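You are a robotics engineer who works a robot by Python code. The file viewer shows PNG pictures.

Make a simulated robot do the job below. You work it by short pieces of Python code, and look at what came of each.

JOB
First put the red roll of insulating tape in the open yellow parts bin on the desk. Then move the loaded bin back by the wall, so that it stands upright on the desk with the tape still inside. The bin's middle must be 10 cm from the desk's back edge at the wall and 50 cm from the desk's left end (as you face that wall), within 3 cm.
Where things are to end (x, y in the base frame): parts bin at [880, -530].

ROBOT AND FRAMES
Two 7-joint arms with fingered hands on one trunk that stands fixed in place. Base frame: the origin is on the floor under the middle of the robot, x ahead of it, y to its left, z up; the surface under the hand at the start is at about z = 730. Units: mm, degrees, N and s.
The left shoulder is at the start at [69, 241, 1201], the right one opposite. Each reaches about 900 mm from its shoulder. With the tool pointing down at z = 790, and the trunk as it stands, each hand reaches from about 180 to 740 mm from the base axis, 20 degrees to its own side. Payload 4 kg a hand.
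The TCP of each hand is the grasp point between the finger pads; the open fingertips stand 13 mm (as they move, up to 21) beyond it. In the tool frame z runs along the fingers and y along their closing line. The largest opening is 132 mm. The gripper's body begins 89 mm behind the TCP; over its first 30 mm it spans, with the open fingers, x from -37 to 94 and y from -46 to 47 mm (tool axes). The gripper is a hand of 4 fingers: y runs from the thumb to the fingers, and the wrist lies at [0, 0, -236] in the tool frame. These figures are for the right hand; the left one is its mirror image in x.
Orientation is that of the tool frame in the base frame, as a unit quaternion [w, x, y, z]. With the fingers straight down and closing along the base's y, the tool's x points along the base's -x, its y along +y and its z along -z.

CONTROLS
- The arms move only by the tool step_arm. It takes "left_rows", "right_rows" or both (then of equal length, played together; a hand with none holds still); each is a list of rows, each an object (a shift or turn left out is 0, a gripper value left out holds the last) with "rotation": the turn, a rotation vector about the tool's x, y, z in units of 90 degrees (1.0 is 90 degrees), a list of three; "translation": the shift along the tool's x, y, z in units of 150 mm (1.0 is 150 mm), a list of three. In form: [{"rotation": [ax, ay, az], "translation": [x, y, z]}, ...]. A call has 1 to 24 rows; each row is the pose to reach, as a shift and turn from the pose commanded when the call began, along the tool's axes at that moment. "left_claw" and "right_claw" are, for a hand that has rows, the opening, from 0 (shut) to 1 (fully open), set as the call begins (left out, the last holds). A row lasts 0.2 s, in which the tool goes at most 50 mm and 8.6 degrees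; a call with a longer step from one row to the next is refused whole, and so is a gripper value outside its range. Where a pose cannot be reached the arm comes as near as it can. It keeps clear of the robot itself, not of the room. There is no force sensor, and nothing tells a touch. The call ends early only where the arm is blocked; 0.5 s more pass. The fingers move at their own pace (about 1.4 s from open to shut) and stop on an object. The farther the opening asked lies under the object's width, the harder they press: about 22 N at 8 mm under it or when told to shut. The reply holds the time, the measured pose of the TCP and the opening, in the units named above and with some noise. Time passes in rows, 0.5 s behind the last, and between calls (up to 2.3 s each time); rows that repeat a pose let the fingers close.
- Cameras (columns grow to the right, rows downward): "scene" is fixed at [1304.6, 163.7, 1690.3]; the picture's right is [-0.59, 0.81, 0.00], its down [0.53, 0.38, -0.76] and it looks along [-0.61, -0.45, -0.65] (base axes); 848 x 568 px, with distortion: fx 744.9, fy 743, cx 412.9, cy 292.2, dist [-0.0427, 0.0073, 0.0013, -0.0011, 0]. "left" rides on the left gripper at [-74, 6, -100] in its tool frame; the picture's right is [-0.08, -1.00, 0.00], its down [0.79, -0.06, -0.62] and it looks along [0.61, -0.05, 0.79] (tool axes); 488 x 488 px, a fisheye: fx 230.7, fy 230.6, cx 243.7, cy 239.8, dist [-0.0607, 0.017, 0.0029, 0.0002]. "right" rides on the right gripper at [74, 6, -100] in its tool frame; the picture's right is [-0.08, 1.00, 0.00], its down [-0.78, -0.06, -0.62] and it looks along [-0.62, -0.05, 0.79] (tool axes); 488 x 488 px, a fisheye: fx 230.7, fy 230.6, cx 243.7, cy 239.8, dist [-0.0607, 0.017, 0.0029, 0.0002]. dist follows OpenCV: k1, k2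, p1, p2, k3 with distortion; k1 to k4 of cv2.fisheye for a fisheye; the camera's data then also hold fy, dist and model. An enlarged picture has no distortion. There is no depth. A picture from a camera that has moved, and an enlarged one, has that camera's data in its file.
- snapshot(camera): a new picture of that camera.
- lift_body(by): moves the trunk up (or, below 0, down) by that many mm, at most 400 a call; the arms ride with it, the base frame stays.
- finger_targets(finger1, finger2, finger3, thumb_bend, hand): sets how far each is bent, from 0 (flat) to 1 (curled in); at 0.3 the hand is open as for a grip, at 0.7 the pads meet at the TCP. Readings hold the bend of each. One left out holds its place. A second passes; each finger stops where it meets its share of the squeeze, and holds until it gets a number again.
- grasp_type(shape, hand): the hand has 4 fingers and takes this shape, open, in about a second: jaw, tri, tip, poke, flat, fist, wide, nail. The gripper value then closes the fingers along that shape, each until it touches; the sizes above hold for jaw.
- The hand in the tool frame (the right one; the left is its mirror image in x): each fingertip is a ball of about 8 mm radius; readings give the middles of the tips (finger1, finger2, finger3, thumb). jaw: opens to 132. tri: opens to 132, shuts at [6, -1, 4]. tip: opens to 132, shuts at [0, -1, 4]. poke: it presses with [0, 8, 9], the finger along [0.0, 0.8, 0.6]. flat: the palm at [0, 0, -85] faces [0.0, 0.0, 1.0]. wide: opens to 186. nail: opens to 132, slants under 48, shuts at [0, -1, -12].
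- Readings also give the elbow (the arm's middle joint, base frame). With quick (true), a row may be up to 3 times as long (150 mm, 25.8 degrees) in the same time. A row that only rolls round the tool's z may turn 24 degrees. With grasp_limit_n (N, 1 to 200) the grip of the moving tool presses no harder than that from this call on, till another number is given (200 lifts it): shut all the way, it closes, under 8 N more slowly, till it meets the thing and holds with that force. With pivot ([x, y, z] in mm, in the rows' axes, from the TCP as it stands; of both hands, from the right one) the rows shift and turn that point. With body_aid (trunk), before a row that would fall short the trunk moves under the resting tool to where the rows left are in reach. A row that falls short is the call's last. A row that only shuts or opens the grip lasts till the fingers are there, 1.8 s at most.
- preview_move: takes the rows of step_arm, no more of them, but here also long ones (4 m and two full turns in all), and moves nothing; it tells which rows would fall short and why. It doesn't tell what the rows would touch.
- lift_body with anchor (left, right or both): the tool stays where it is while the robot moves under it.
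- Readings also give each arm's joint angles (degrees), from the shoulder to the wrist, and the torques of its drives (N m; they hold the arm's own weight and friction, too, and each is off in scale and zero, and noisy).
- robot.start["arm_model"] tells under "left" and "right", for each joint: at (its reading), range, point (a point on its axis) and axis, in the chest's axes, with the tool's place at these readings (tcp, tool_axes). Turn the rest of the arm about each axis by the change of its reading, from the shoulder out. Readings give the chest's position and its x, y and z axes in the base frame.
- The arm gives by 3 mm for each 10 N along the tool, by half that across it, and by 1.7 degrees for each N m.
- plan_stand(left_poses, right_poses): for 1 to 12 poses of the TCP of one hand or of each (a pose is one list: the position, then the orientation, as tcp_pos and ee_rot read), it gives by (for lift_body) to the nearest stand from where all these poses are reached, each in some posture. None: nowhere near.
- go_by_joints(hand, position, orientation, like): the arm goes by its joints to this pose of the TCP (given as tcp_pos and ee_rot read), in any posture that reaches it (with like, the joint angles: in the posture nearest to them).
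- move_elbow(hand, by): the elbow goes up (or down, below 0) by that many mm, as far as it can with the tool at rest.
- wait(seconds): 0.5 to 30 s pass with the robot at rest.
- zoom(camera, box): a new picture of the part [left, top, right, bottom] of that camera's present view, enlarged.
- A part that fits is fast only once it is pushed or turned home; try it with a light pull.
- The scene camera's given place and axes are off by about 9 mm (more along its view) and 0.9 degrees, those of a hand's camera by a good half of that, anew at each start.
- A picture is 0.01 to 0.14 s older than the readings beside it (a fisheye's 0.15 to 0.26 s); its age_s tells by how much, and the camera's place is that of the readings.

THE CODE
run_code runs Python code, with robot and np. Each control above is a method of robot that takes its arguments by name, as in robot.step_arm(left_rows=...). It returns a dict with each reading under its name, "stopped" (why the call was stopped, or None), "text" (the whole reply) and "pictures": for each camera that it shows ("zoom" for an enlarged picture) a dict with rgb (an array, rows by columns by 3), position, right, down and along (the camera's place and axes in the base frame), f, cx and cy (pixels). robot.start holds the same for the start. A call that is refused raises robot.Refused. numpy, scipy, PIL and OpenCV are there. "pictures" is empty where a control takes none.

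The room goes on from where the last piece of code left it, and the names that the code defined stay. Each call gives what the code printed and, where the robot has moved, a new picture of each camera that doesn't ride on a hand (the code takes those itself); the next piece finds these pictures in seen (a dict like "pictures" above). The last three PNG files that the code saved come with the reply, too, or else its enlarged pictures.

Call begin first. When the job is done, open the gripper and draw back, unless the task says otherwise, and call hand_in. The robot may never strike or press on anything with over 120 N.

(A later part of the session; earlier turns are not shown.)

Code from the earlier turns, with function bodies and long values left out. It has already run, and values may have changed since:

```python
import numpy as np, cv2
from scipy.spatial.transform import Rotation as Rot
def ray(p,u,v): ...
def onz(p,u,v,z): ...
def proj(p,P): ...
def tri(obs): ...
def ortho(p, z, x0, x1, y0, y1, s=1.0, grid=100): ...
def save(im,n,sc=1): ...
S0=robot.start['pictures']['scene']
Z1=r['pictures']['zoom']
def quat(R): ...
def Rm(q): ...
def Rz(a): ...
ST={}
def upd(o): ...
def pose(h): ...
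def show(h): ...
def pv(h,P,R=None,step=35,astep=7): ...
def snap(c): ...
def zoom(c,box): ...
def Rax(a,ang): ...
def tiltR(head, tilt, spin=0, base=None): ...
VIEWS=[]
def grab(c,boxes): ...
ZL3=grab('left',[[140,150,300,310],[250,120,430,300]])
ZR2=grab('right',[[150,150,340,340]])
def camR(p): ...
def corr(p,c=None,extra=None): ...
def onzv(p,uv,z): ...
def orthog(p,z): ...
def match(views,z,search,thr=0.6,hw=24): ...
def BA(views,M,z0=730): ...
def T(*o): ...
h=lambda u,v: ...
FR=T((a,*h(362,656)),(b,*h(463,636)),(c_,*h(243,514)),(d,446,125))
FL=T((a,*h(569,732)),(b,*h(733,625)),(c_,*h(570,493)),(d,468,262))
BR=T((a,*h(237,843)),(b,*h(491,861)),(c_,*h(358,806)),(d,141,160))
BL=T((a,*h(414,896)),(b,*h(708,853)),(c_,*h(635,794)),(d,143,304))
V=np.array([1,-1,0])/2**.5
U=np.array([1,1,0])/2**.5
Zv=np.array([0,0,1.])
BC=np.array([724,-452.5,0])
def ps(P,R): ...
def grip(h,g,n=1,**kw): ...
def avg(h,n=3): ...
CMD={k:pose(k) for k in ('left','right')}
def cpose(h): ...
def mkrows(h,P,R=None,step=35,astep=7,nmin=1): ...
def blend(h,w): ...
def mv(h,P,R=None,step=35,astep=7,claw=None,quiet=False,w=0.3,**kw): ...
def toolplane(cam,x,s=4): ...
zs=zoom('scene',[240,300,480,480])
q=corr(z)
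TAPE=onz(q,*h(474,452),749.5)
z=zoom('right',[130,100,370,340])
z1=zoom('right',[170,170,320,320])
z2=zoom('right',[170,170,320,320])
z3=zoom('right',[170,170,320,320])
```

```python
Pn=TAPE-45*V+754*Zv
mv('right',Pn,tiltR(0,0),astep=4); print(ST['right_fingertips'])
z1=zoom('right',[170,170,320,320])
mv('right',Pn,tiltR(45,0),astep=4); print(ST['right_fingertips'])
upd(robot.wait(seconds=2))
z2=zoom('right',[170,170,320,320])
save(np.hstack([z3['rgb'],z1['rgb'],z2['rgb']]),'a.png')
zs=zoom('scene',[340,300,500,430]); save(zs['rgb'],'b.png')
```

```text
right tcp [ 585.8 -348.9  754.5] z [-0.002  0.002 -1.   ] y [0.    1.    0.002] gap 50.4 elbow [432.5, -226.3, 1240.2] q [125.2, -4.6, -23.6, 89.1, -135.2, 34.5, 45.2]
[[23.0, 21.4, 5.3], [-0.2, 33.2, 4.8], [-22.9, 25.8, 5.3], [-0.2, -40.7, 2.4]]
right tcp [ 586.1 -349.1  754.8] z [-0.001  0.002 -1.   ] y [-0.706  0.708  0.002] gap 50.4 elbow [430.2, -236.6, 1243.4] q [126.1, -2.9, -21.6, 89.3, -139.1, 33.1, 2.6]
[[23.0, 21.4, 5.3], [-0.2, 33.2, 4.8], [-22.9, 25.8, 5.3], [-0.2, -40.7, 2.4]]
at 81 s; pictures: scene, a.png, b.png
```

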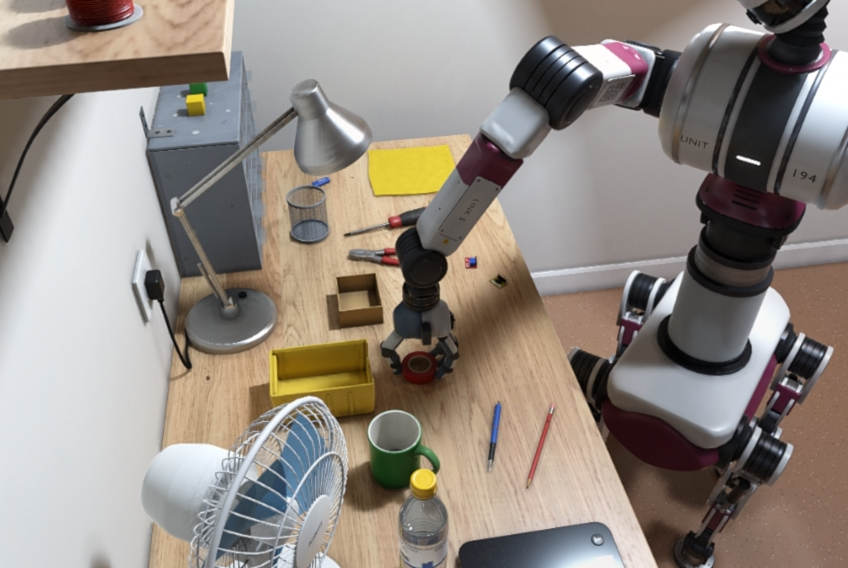

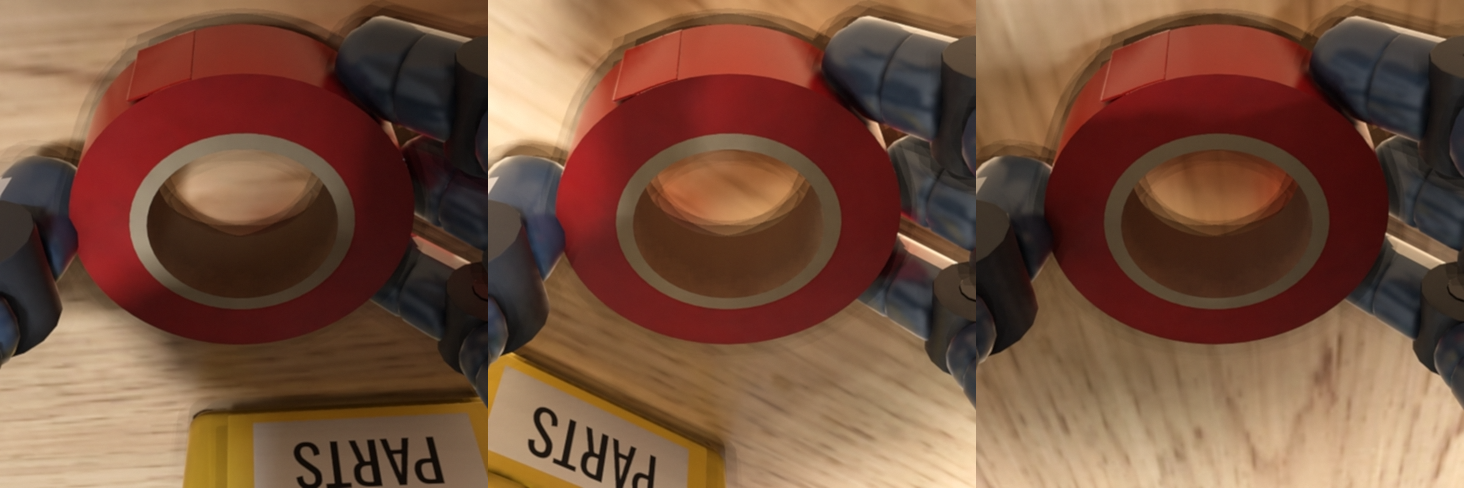

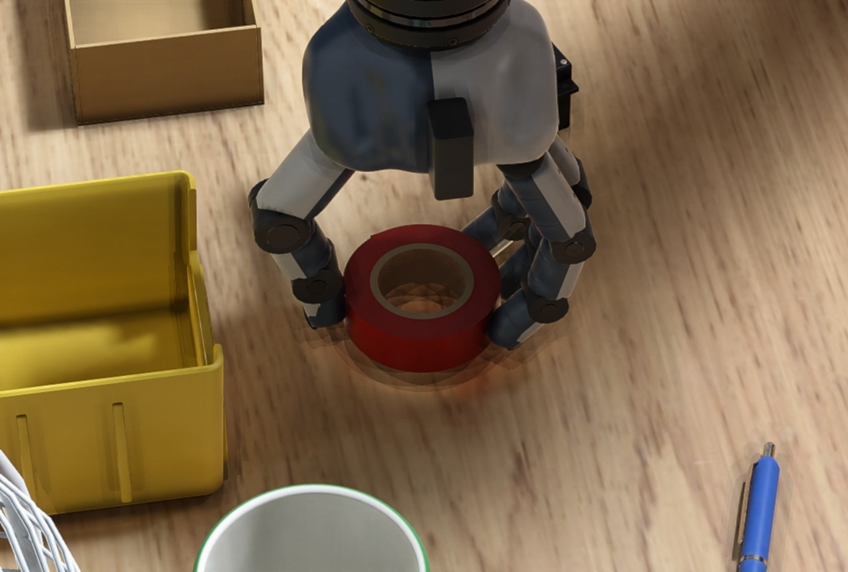

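```python
mv('right',Pn+12*Zv,step=8)
o=upd(robot.lift_body(by=-70,anchor='right')); print(o['text'])
blend('right',0.5); blend('left',1)
```

```text
right tcp [ 585.8 -349.5  764.1] z [ 0.002  0.001 -1.   ] y [-0.704  0.71  -0.001] gap 50.4 elbow [428.1, -232.5, 1252.6] q [127.6, -3.4, -22.1, 90.1, -139.2, 33.9, 2.7]
time_s: 84.0
left_tcp_pos: [481.7, 329.3, 876.8]
left_ee_rot: [0.0, 0.818, -0.575, 0.001]
left_finger_gap: 132.3
left_shape: jaw
left_bend: [0.3, 0.3, 0.3, 0.3]
left_fingertips: [[-23.0, 73.5, 4.5], [0.2, 74.0, 4.8], [22.3, 74.3, 5.8], [0.4, -76.5, 3.9]]
left_joint angles: [170.8, 68.6, 37.7, 129.0, 104.7, 80.1, 70.3]
left_joint torques: [10.45, -7.79, 7.28, -0.81, 0.05, 0.06, -0.04]
left_elbow: [256.5, 553.1, 1159.5]
right_tcp_pos: [587.4, -348.7, 765.1]
right_ee_rot: [-0.001, -0.381, 0.924, 0.001]
right_finger_gap: 50.4
right_shape: jaw
right_bend: [0.62, 0.55, 0.59, 0.51]
right_fingertips: [[23.0, 21.4, 5.3], [-0.2, 33.2, 4.8], [-22.9, 25.8, 5.3], [-0.2, -40.7, 2.4]]
right_joint angles: [154.8, -5.3, -23.2, 106.2, -139.5, 33.6, -1.8]
right_joint torques: [17.17, -0.64, -2.24, -3.38, -0.14, 0.22, 0.13]
right_elbow: [439.8, -220.4, 1254.0]
trunk travel left (down, up): [-76.0, 275.0]
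chest position: [140.2, -0.4, 1064.7]
chest axes: [[0.9062, 0.0, -0.4229], [0.0, 1.0, 0.0], [0.4229, 0.0, 0.9062]]
at 84 s; pictures: scene
```

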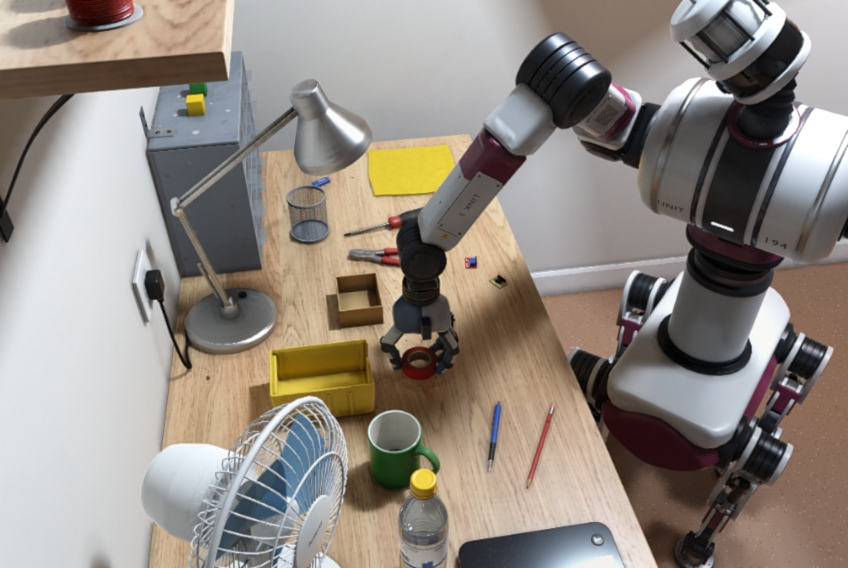

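```python
def pathrows(h,wps,step=30,astep=7):
    p0,R0_=CMD[h]; rows=[]; pp,Rp=p0,R0_
    for P,R in wps:
        P=np.array(P,float); rv=Rot.from_matrix(Rp.T@R).as_rotvec(degrees=True)
        n=int(max(1,np.ceil(np.linalg.norm(P-pp)/step),np.ceil(np.linalg.norm(rv)/astep)))
        for i in range(1,n+1):
            Pi=pp+(P-pp)*i/n; Ri=Rp@Rot.from_rotvec(rv*i/n,degrees=True).as_matrix()
            rows.append({'translation':list(R0_.T@(Pi-p0)/150),'rotation':list(Rot.from_matrix(R0_.T@Ri).as_rotvec(degrees=True)/90)})
        pp,Rp=P,R
    return rows
R45=tiltR(45,0); DROP=BC-8*V
A_=BC-165*V+828*Zv
o=robot.preview_move(right_rows=pathrows('right',[(A_,R45),(DROP+828*Zv,R45),(DROP+746*Zv,R45)])); print(o['text'])
if 'every row is in reach' in o['text']:
    mv('right',A_,R45,step=12); print(ST['right_fingertips'])
    mv('right',DROP+828*Zv,R45,step=14); print(ST['right_fingertips'])
    upd(robot.wait(seconds=0.5))
    z=zoom('right',[100,80,400,380]); z['cam']='right'; save(z['rgb'],'a.png',2)
    zs=zoom('scene',[240,260,440,440]); save(zs['rgb'],'b.png')
    print([ (proj(corr(z),X)*2).round() for X in (FR,FL,BR,BL)])
```

```text
every row is in reach
right fingertips at the last pose, as now bent (base frame): [[687.0, -447.0, 742.0], [695.0, -423.0, 742.0], [716.0, -412.0, 742.0], [747.0, -475.0, 744.0]]
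right tcp [ 604.4 -334.6  828.3] z [ 0.002  0.001 -1.   ] y [-0.711  0.704 -0.001] gap 50.7 elbow [417.7, -191.5, 1277.7] q [159.9, -10.8, -26.4, 103.3, -141.3, 44.0, 2.2]
[[23.0, 21.4, 5.3], [0.1, 32.3, 4.8], [-22.9, 25.8, 5.3], [0.1, -40.7, 4.6]]
right tcp [ 718.4 -447.8  827.4] z [-0.002  0.004 -1.   ] y [-0.712  0.702  0.004] gap 50.6 elbow [479.6, -272.0, 1178.7] q [139.9, 2.1, -39.8, 61.8, -141.0, 65.0, 4.7]
[[22.9, 21.6, 5.5], [0.1, 32.3, 4.8], [-22.9, 25.8, 5.3], [0.1, -40.7, 4.6]]
[array([766., 275.]), array([675., 582.]), array([115., 328.]), array([252., 604.])]
at 89 s; pictures: scene, a.png, b.png
```

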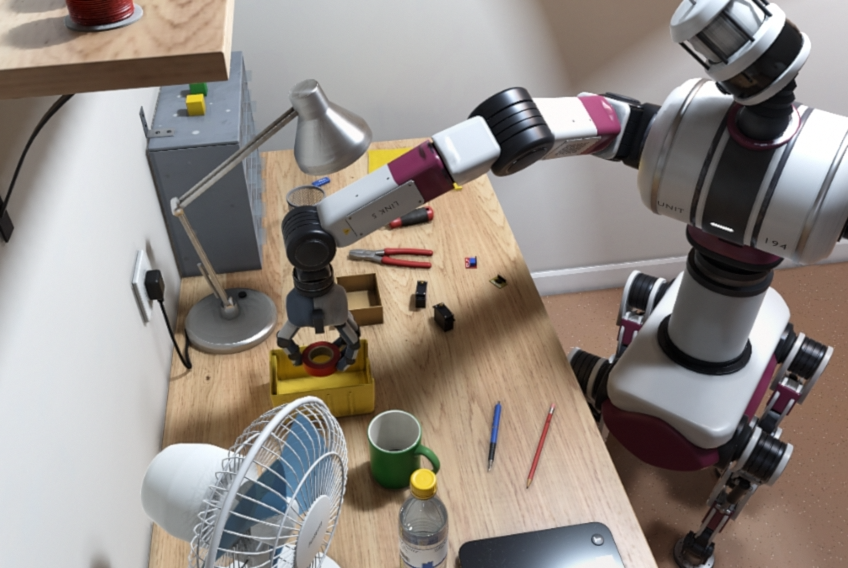

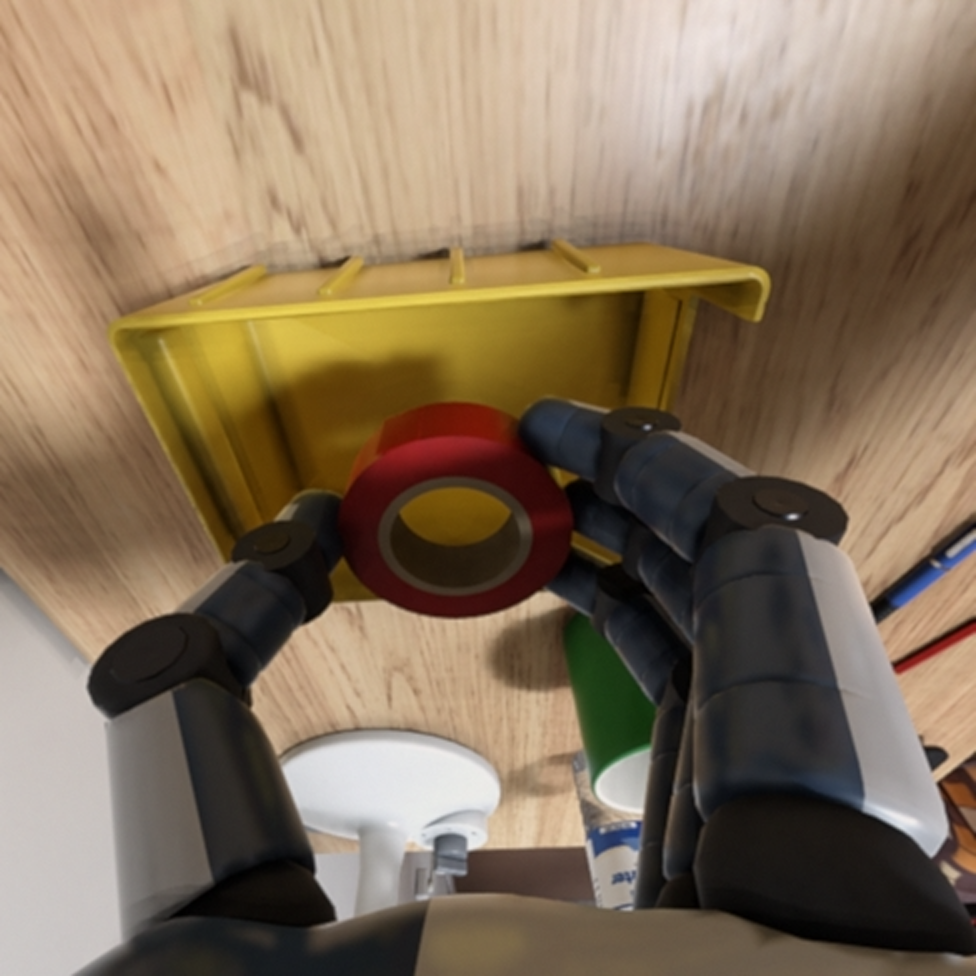

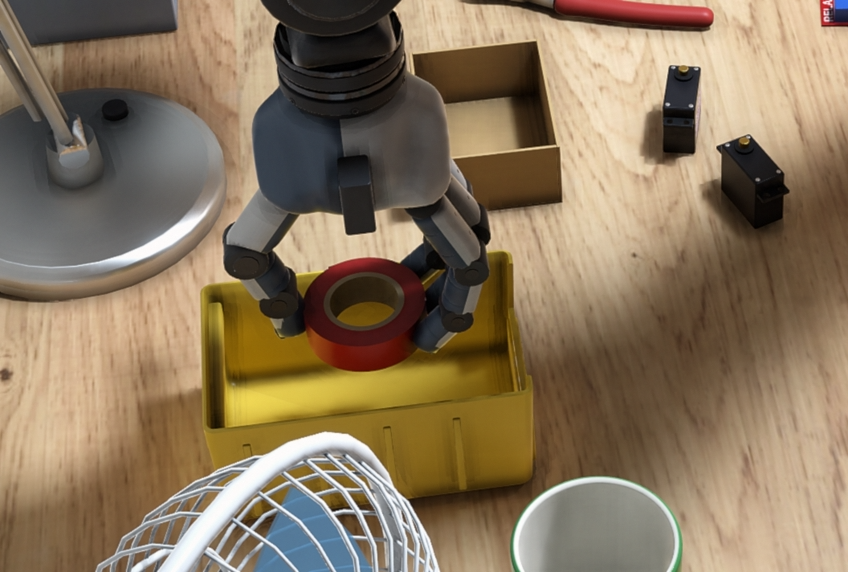

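```python
for zz in (800,775,760):
    mv('right',DROP+zz*Zv,R45,step=9,quiet=True); print(zz,ST['right_tcp_pos'],ST['right_joint torques'])
t0=ST['right_joint torques'][0]
for zz in (756,753,751,749,747.5,746):
    mv('right',DROP+zz*Zv,R45,quiet=True,w=0); tq=ST['right_joint torques']
    print(zz,ST['right_tcp_pos'],tq,ST['right_fingertips'])
    if tq[0]<t0-1.6: break
z=zoom('right',[100,80,400,380]); z['cam']='right'; save(z['rgb'],'a.png',2)
zs=zoom('scene',[240,280,440,440]); save(zs['rgb'],'b.png')
```

```text
800 [719.8, -446.8, 800.1] [19.77, -1.58, -2.59, -4.86, -0.02, 0.13, 0.12]
775 [718.5, -446.2, 776.0] [20.09, -1.38, -2.85, -4.54, -0.03, 0.12, 0.12]
760 [718.2, -447.0, 760.8] [19.8, -1.39, -3.24, -4.71, -0.2, 0.24, 0.14]
756 [717.5, -447.1, 756.6] [20.31, -1.4, -2.6, -3.89, 0.0, 0.14, 0.04] [[22.9, 21.6, 5.5], [0.1, 32.3, 4.8], [-22.9, 25.8, 5.3], [0.1, -40.7, 4.6]]
753 [717.7, -446.8, 753.2] [20.47, -1.4, -2.68, -4.46, 0.0, 0.14, 0.08] [[22.9, 21.6, 5.5], [0.1, 32.3, 4.8], [-22.9, 25.8, 5.3], [0.1, -40.7, 4.6]]
751 [719.2, -447.5, 751.7] [20.12, -1.69, -2.96, -4.87, -0.07, 0.26, 0.13] [[22.9, 21.6, 5.5], [0.1, 32.3, 4.8], [-22.9, 25.8, 5.3], [0.1, -40.7, 4.6]]
749 [720.0, -446.6, 749.6] [19.9, -1.04, -3.14, -4.49, -0.15, 0.27, 0.15] [[22.9, 21.6, 5.5], [0.1, 32.3, 4.8], [-22.9, 25.8, 5.3], [0.1, -40.7, 4.6]]
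747.5 [719.2, -446.8, 748.0] [19.86, -0.66, -2.55, -4.2, 0.02, 0.03, 0.08] [[22.9, 21.6, 5.5], [0.1, 32.3, 4.8], [-22.9, 25.8, 5.3], [0.1, -40.7, 4.6]]
746 [719.1, -446.7, 747.7] [17.87, -0.49, -2.02, -4.2, 0.01, 0.02, 0.11] [[22.9, 21.6, 5.5], [0.1, 32.3, 4.8], [-22.9, 25.8, 5.3], [0.1, -40.7, 4.6]]
at 95 s; pictures: scene, a.png, b.png
```

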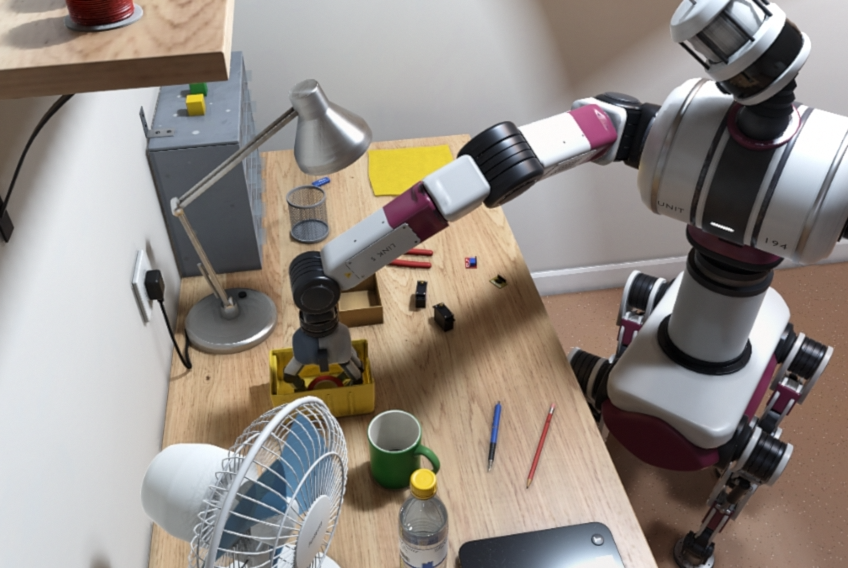

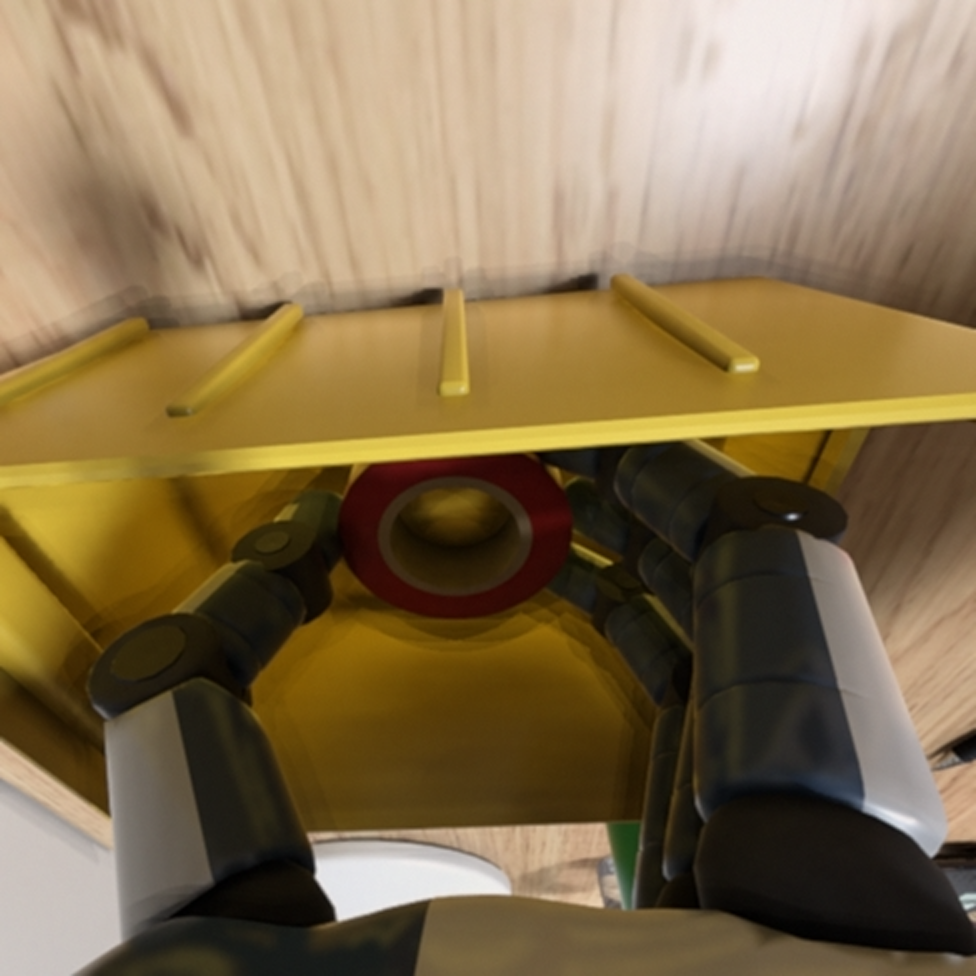

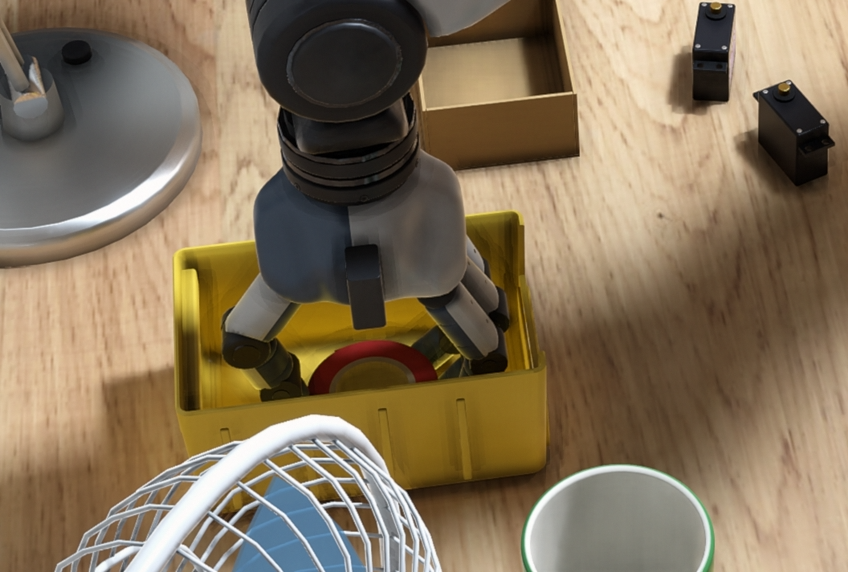

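```python
mv('right',DROP+748.2*Zv,R45,quiet=True,w=0)
grip('right',0.57,5)
mv('right',DROP+775*Zv,R45,step=8)
mv('right',DROP+850*Zv,R45,step=15)
upd(robot.wait(seconds=0.5))
z=zoom('right',[100,80,400,380]); z['cam']='right'; save(z['rgb'],'a.png',2)
zs=zoom('scene',[240,300,480,480]); save(zs['rgb'],'b.png')
print([ (proj(corr(z),X)*2).round() for X in (FR,FL,BR,BL)])
```

```text
0.57 76.2 [[23.2, 44.8, 5.0], [-0.2, 45.3, 5.4], [-23.3, 45.6, 5.4], [0.1, -47.3, 4.2]] [0.48, 0.47, 0.47, 0.47] None
right tcp [ 720.2 -447.   775. ] z [ 0.002  0.001 -1.   ] y [-0.705  0.709 -0.001] gap 76.1 elbow [489.8, -275.4, 1148.1] q [134.4, 2.9, -38.0, 60.9, -139.2, 60.3, 4.8]
right tcp [ 717.4 -448.2  849.2] z [ 0.  0. -1.] y [-0.705  0.709  0.   ] gap 76.1 elbow [477.1, -266.7, 1187.6] q [141.1, 1.3, -41.5, 61.5, -140.5, 67.3, 5.1]
[array([717., 259.]), array([652., 545.]), array([150., 312.]), array([266., 569.])]
at 100 s; pictures: scene, a.png, b.png
```

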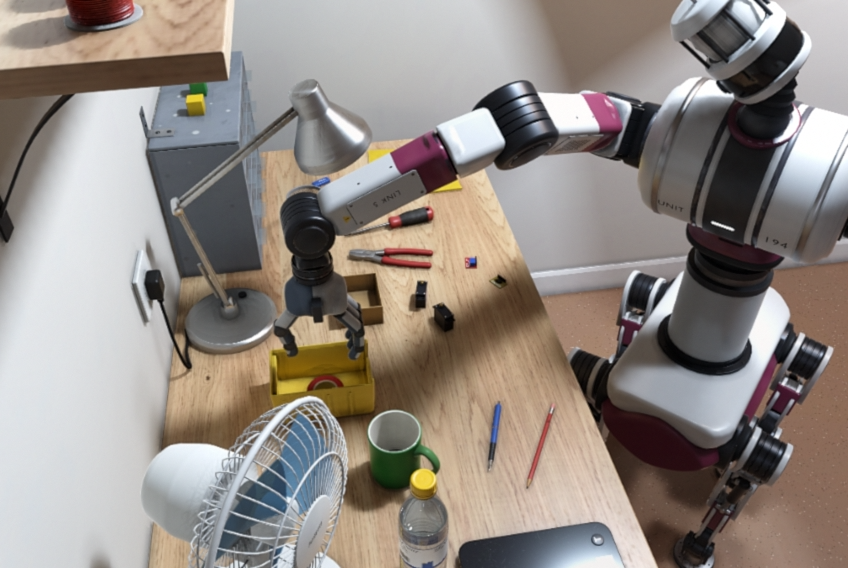

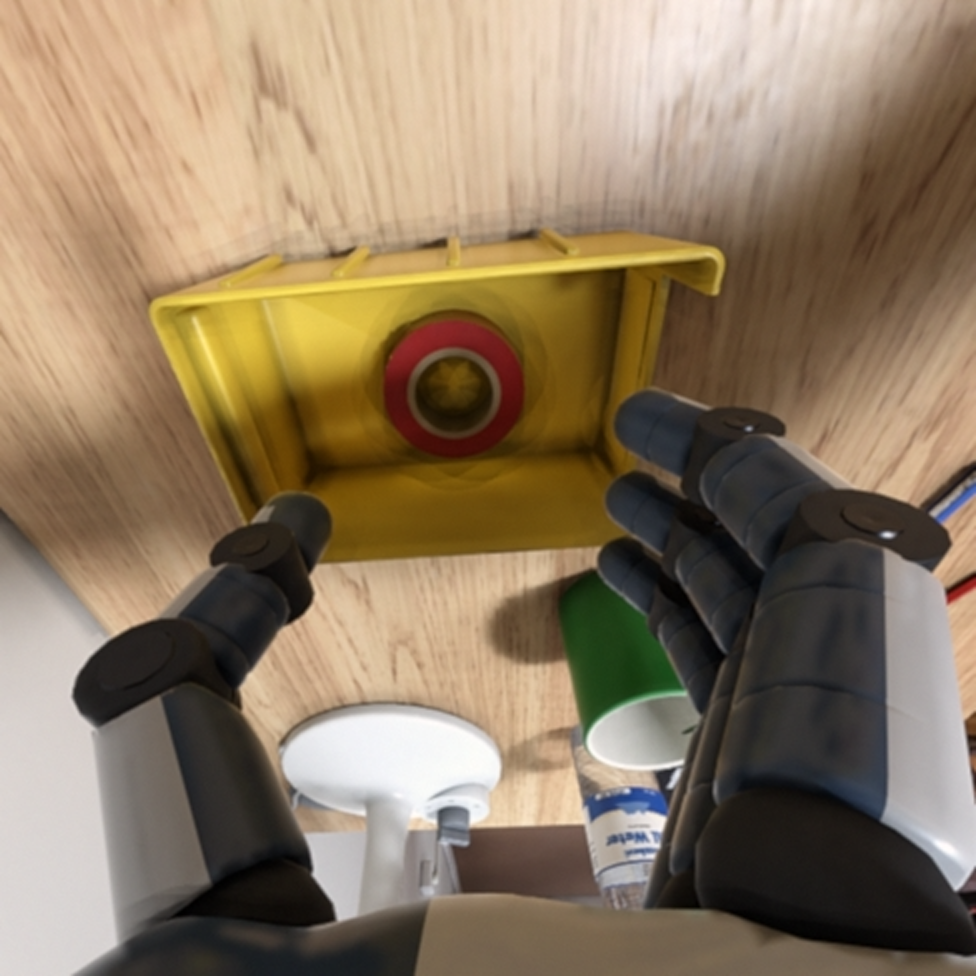

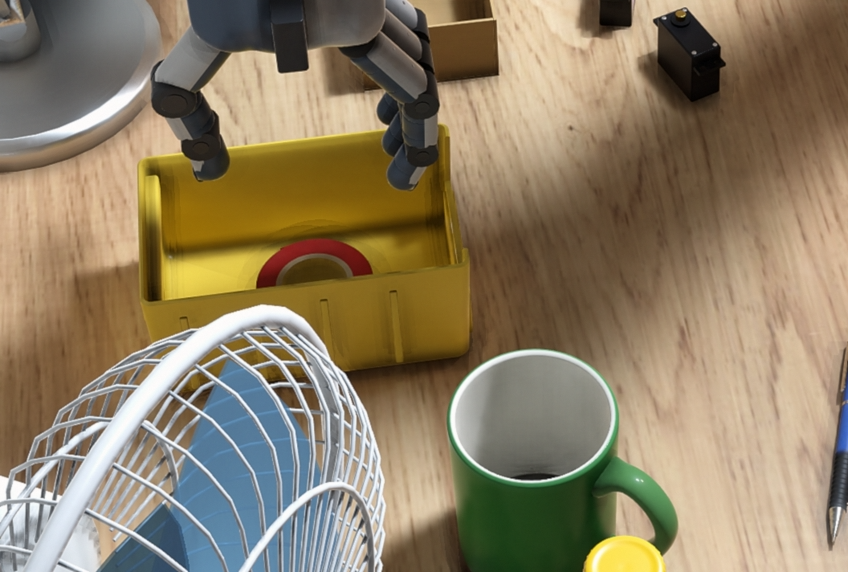

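```python
zc=corr(z)
def onplane(p,u,v,P0,n):
    o,d=ray(p,u,v); return o+d*((P0-o)@n)/(d@n)
for uv in ((224,284),(337,276),(454,266),(575,252)):
    X=onplane(zc,*h(*uv),BC-54*U,U); print('rib top',((X-BC)@V).round(1),X[2].round(1))
sc=corr(Z1)
for uv in ((184,318),(324,300),(394,291)):
    X=onplane(sc,*uv,BC+54*U,U); print('rib top L',((X-BC)@V).round(1),X[2].round(1))
ZD=730.8
bb=corr(ZR2[0])
for uv in ((500,912),(976,886)): X=onz(bb,*h(*uv),ZD); print('back edge',X.round(),X@V)
l3=corr(ZL3[0])
for uv in ((470,660),(730,619)): X=onz(l3,uv[0]/1.5,uv[1]/1.5,ZD); print('back edge',X.round(),X@V)
l3=corr(ZL3[1])
for uv in ((583,0),(490,315),(438,487)): X=onz(l3,uv[0]/1.5,uv[1]/1.5,ZD); print('left end',X.round(),X@U)
s0=corr(S0)
for uv in ((340,770),(325,900),(300,1090)): X=onz(s0,uv[0]/2,uv[1]/2,ZD); print('back edge scene',X.round(),X@V)
print(np.array([880,-530,0])@V,np.array([880,-530,0])@U)
Lx=snap('left'); save(Lx['rgb'],'l.png',1.6)
```

```text
rib top 61.6 794.3
rib top 26.0 798.6
rib top -8.2 800.0
rib top -43.5 795.3
rib top L 61.6 796.0
rib top L -8.0 796.4
rib top L -43.1 796.7
back edge [ 877. -687.  731.] 1106.396093221204
back edge [1087. -467.  731.] 1099.2180959282798
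back edge [ 871. -695.  731.] 1107.0861214369468
back edge [1057. -507.  731.] 1106.339549163722
left end [860. 197. 731.] 747.5437621488643
left end [1013.   47.  731.] 749.7933802071257
left end [1170. -109.  731.] 750.8778193621829
back edge scene [ 860. -688.  731.] 1094.2536521312422
back edge scene [ 959. -589.  731.] 1094.2384486445474
back edge scene [1079. -472.  731.] 1096.7397674870283
997.0205614730319 247.4873734152916
at 100 s; pictures: l.png
```

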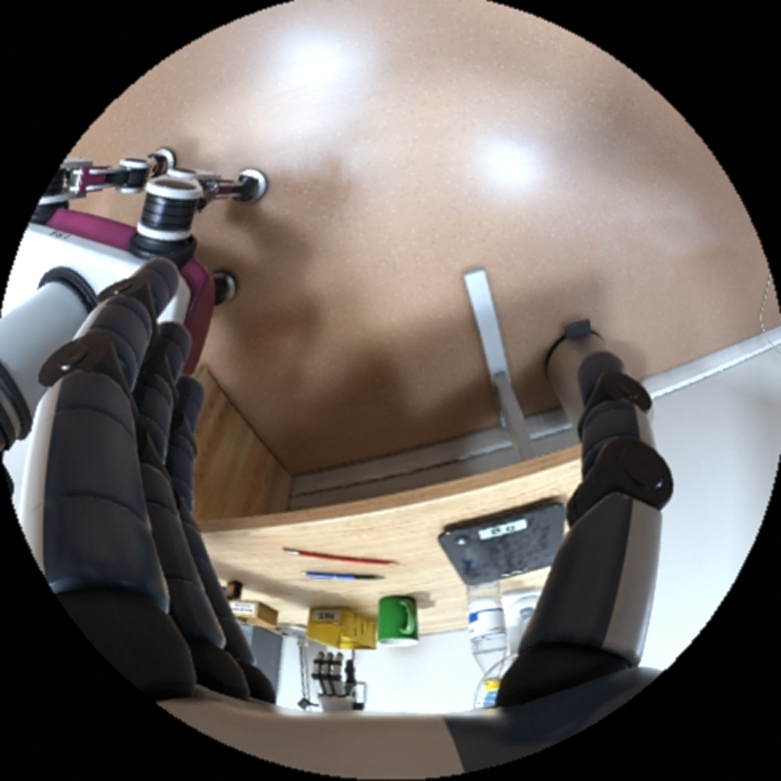

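```python
RB=tiltR(-45,30); zt=RB[:,2]
G=BC+787*Zv
PRE=G-85*zt
print(PRE)
o=robot.preview_move(right_rows=pathrows('right',[(DROP+860*Zv,tiltR(-45,0)),(PRE,RB),(G,RB)])); print(o['text'])
mv('right',DROP+860*Zv,tiltR(-45,0),claw=1.0)
mv('right',PRE,RB,step=15,astep=5)
o=robot.preview_move(left_rows=pathrows('left',[([560,400,830],tiltR(-70,0,180))])); print(o['text'])
if 'every row is in reach' in o['text']: mv('left',[560,400,830],tiltR(-70,0,180),step=25)
```

```text
[ 693.9479618  -422.4479618   860.61215932]
every row is in reach
right fingertips at the last pose, as now bent (base frame): [[743.0, -408.0, 772.0], [758.0, -421.0, 783.0], [772.0, -435.0, 795.0], [692.0, -488.0, 784.0]]
right tcp [ 718.4 -447.9  860.4] z [ 0.    -0.004 -1.   ] y [ 0.706  0.708 -0.003] gap 132.2 elbow [483.5, -244.5, 1169.7] q [136.1, -4.0, -55.4, 61.3, -125.9, 74.0, 89.4]
right tcp [ 693.9 -421.7  861.7] z [ 0.356 -0.352 -0.866] y [0.704 0.71  0.002] gap 132.2 elbow [423.9, -165.1, 1259.7] q [156.3, -15.6, -32.5, 102.0, -127.4, 19.1, 81.9]
every row is in reach
left fingertips at the last pose, as now bent (base frame): [[482.0, 398.0, 827.0], [490.0, 376.0, 826.0], [498.0, 355.0, 826.0], [631.0, 428.0, 827.0]]
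left tcp [559.2 402.  830.3] z [-0.002 -0.003 -1.   ] y [-0.941 -0.339  0.003] gap 132.3 elbow [285.2, 553.5, 1125.5] q [152.6, 68.9, 46.3, 109.4, 99.5, 78.3, 54.4]
at 107 s; pictures: scene
```

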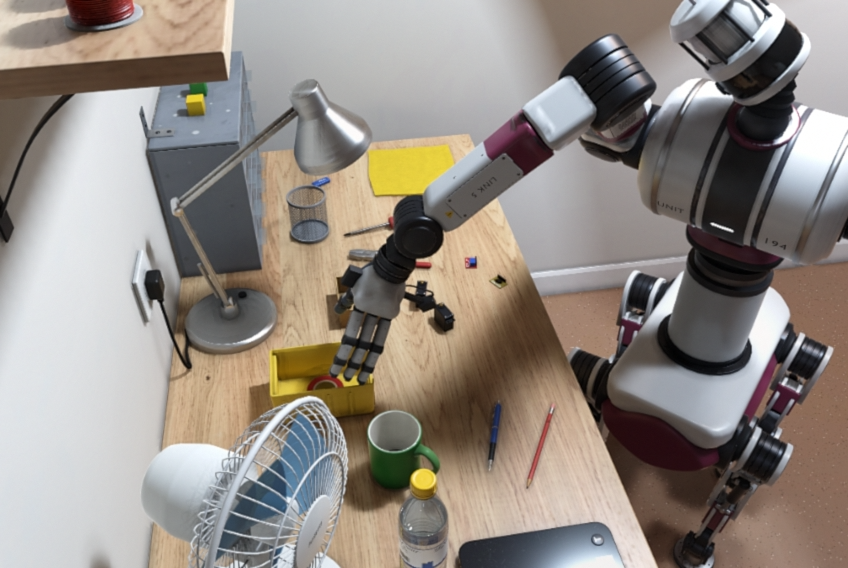

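```python
upd(robot.wait(seconds=0.5))
z=zoom('right',[100,80,400,380]); z['cam']='right'; save(z['rgb'],'a.png',2)
print([ (proj(corr(z),X)*2).round() for X in (FR,FL,BR,BL)])
mv('right',G-35*zt,RB,step=12)
mv('right',G,RB,step=8)
upd(robot.wait(seconds=0.5))
z=snap('right'); save(z['rgb'],'r.png',2)
zs=zoom('scene',[240,260,460,440]); save(zs['rgb'],'b.png')
TG=np.array([879,-529,0.])
o=robot.preview_move(right_rows=pathrows('right',[(G+10*Zv,RB),(TG+797*Zv,RB),(TG+783*Zv,RB)],step=15)); print(o['text'])
```

```text
[array([244., 267.]), array([658., 231.]), array([380., 520.]), array([560., 510.])]
right tcp [ 711.2 -440.3  817.4] z [ 0.355 -0.351 -0.866] y [0.704 0.71  0.001] gap 132.2 elbow [450.6, -193.2, 1229.4] q [150.5, -10.8, -31.6, 96.8, -126.7, 15.8, 80.6]
right tcp [ 725.  -452.9  786.8] z [ 0.354 -0.351 -0.867] y [0.706 0.709 0.001] gap 132.2 elbow [468.0, -206.2, 1203.9] q [145.4, -8.2, -31.6, 91.9, -125.4, 14.6, 79.8]
right hand would fall short: row 13, 14 (row 13: the arm is stretched; short by 9.0 mm and 0.0 degrees; the last pose is in reach with the trunk moved by -50.0 mm; with body_aid the robot looks for a place from which the rows are in reach)
right fingertips at the last pose, as now bent (base frame): [[919.0, -464.0, 766.0], [933.0, -478.0, 778.0], [947.0, -492.0, 789.0], [826.0, -584.0, 780.0]]
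at 111 s; pictures: scene, a.png, r.png, b.png
```

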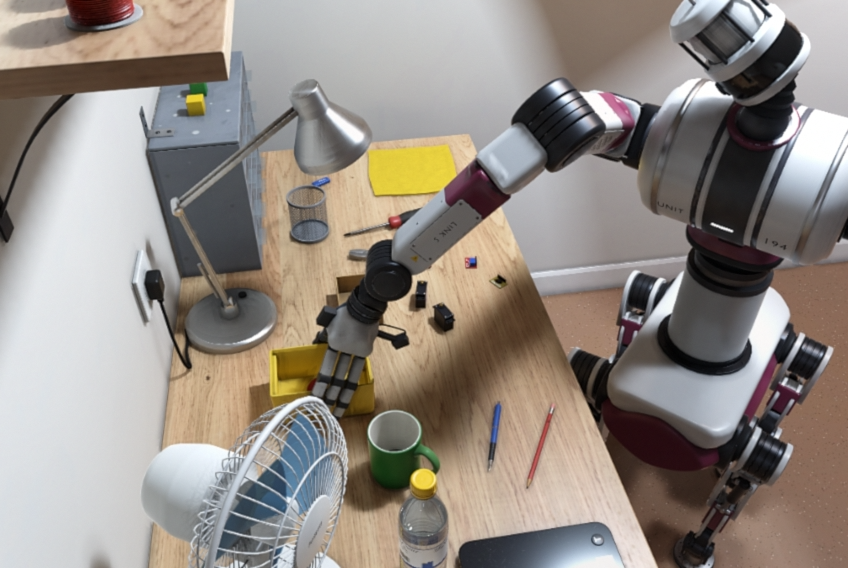

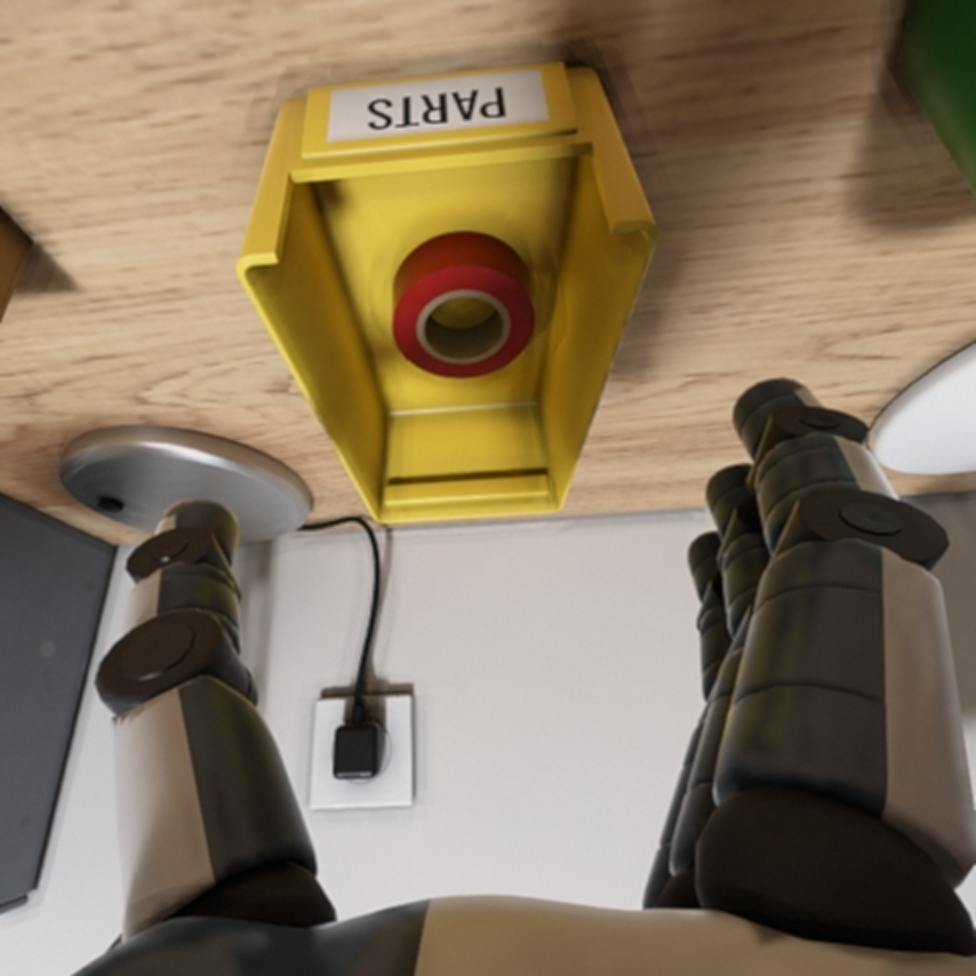

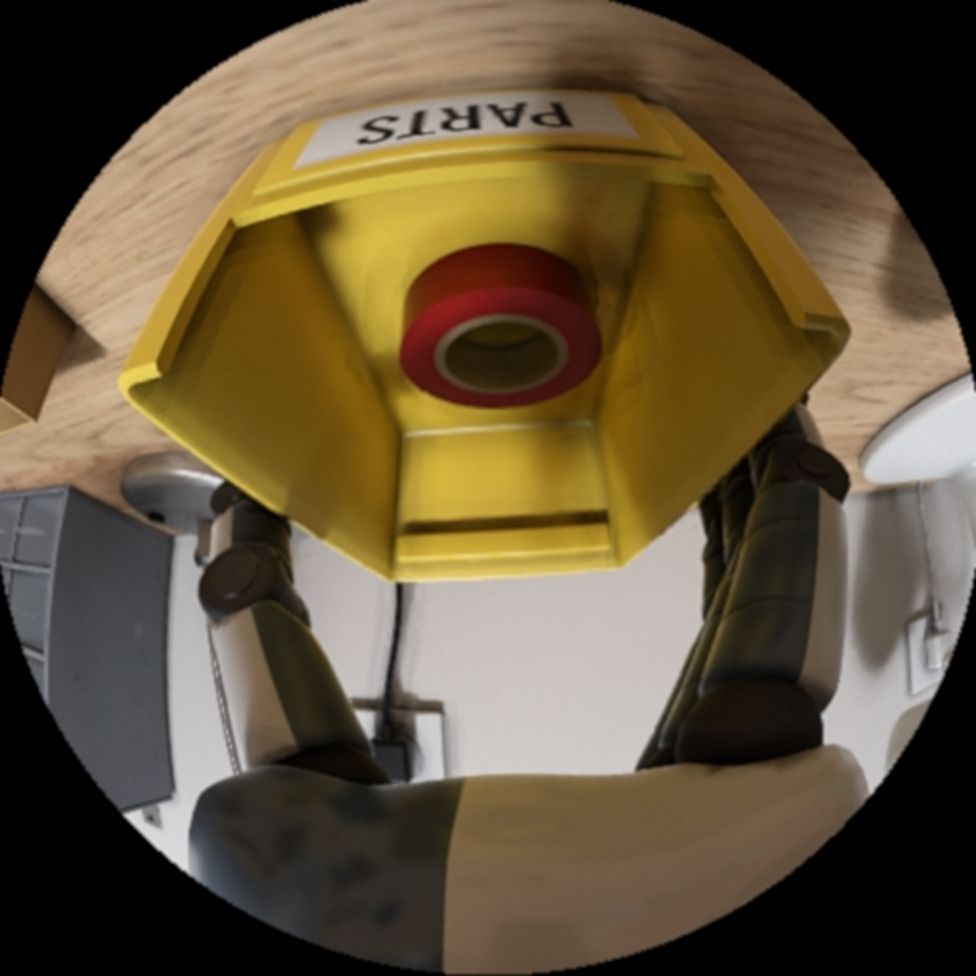

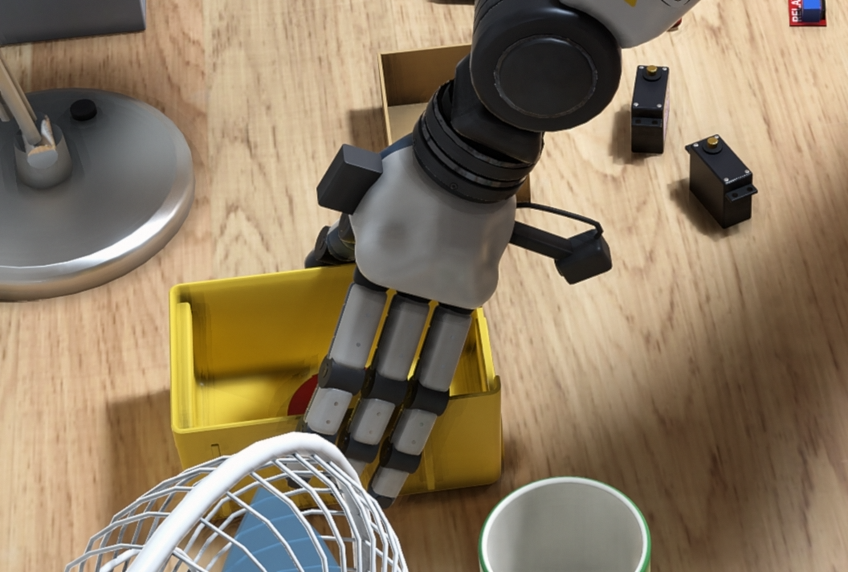

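```python
o=upd(robot.lift_body(by=-40,anchor='right')); print(o['text'])
blend('right',0.5); blend('left',1)
o=robot.preview_move(right_rows=pathrows('right',[(G,RB),(G+10*Zv,RB),(TG+797*Zv,RB),(TG+783*Zv,RB),(TG+787*Zv-80*zt,RB)],step=15)); print(o['text'])
```

```text
time_s: 112.5
left_tcp_pos: [559.4, 402.0, 790.6]
left_ee_rot: [-0.002, 0.818, -0.575, -0.002]
left_finger_gap: 132.3
left_shape: jaw
left_bend: [0.3, 0.3, 0.3, 0.3]
left_fingertips: [[-23.0, 73.5, 4.5], [0.2, 74.0, 4.8], [22.3, 74.3, 5.8], [0.4, -76.5, 3.9]]
left_joint angles: [164.6, 72.6, 42.6, 115.0, 97.8, 79.7, 56.6]
left_joint torques: [11.87, -7.18, 8.13, 0.21, 0.06, 0.23, 0.04]
left_elbow: [290.1, 562.3, 1083.1]
right_tcp_pos: [724.3, -452.7, 786.8]
right_ee_rot: [0.237, 0.37, 0.893, -0.099]
right_finger_gap: 132.2
right_shape: jaw
right_bend: [0.29, 0.3, 0.3, 0.3]
right_fingertips: [[23.2, 74.1, 5.6], [-0.1, 74.1, 6.0], [-23.3, 73.9, 5.5], [0.7, -76.4, 3.3]]
right_joint angles: [160.3, -8.5, -30.6, 99.5, -127.9, 13.9, 78.8]
right_joint torques: [17.72, -1.19, -3.2, -3.51, 0.01, -0.28, 0.14]
right_elbow: [470.3, -204.4, 1205.8]
trunk travel left (down, up): [-36.0, 315.0]
chest position: [170.1, -0.7, 1026.0]
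chest axes: [[0.8456, 0.0, -0.5339], [0.0, 1.0, 0.0], [0.5339, 0.0, 0.8456]]
every row is in reach
right fingertips at the last pose, as now bent (base frame): [[891.0, -436.0, 840.0], [905.0, -450.0, 851.0], [919.0, -464.0, 863.0], [798.0, -555.0, 853.0]]
at 112 s; pictures: scene
```

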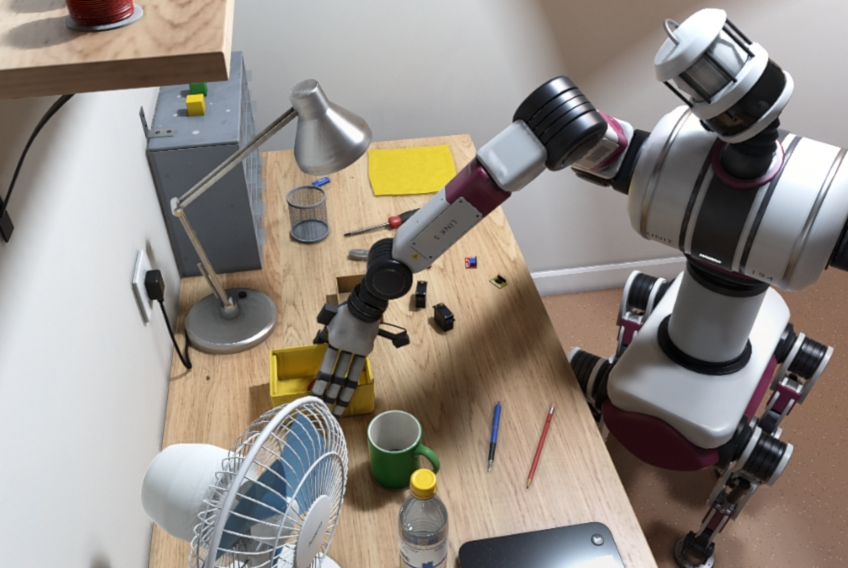

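```python
mv('right',G,RB,quiet=True)
b0=zoom('right',[40,20,450,430])
grip('right',0.0,6,grasp_limit_n=15); show('right'); print(ST['right_joint torques'])
b1=zoom('right',[40,20,450,430]); b1f=snap('right')
mv('right',G+8*Zv,RB,step=4); print(ST['right_joint torques'],ST['right_fingertips'])
upd(robot.wait(seconds=2))
b2=zoom('right',[40,20,450,430]); b2f=snap('right')
save(np.hstack([b1f['rgb'],b2f['rgb']]),'a.png',1.6)
zs=zoom('scene',[240,260,460,440]); save(zs['rgb'],'b.png')
```

```text
0.0 99.6 [[23.5, 56.4, 4.8], [0.2, 56.8, 5.6], [-24.1, 58.3, 5.0], [0.4, -59.4, 4.2]] [0.4, 0.4, 0.4, 0.4] None
right tcp [ 724.1 -452.3  787.3] z [ 0.354 -0.352 -0.867] y [0.709 0.706 0.003] gap 99.6 elbow [469.6, -208.1, 1205.8] q [160.4, -8.4, -30.4, 99.6, -127.9, 13.8, 78.7]
[17.57, -0.76, -2.84, -4.18, -0.07, -0.42, 0.07]
right tcp [ 724.  -450.6  794.8] z [ 0.351 -0.353 -0.867] y [ 0.709  0.705 -0.   ] gap 99.8 elbow [469.0, -202.3, 1205.8] q [160.9, -9.4, -31.4, 99.7, -127.9, 15.1, 79.1]
[18.32, -1.47, -4.02, -4.65, 0.05, -0.44, 0.21] [[23.5, 56.4, 4.8], [0.2, 56.8, 5.6], [-24.1, 58.3, 5.0], [0.4, -59.4, 4.2]]
at 118 s; pictures: scene, a.png, b.png
```

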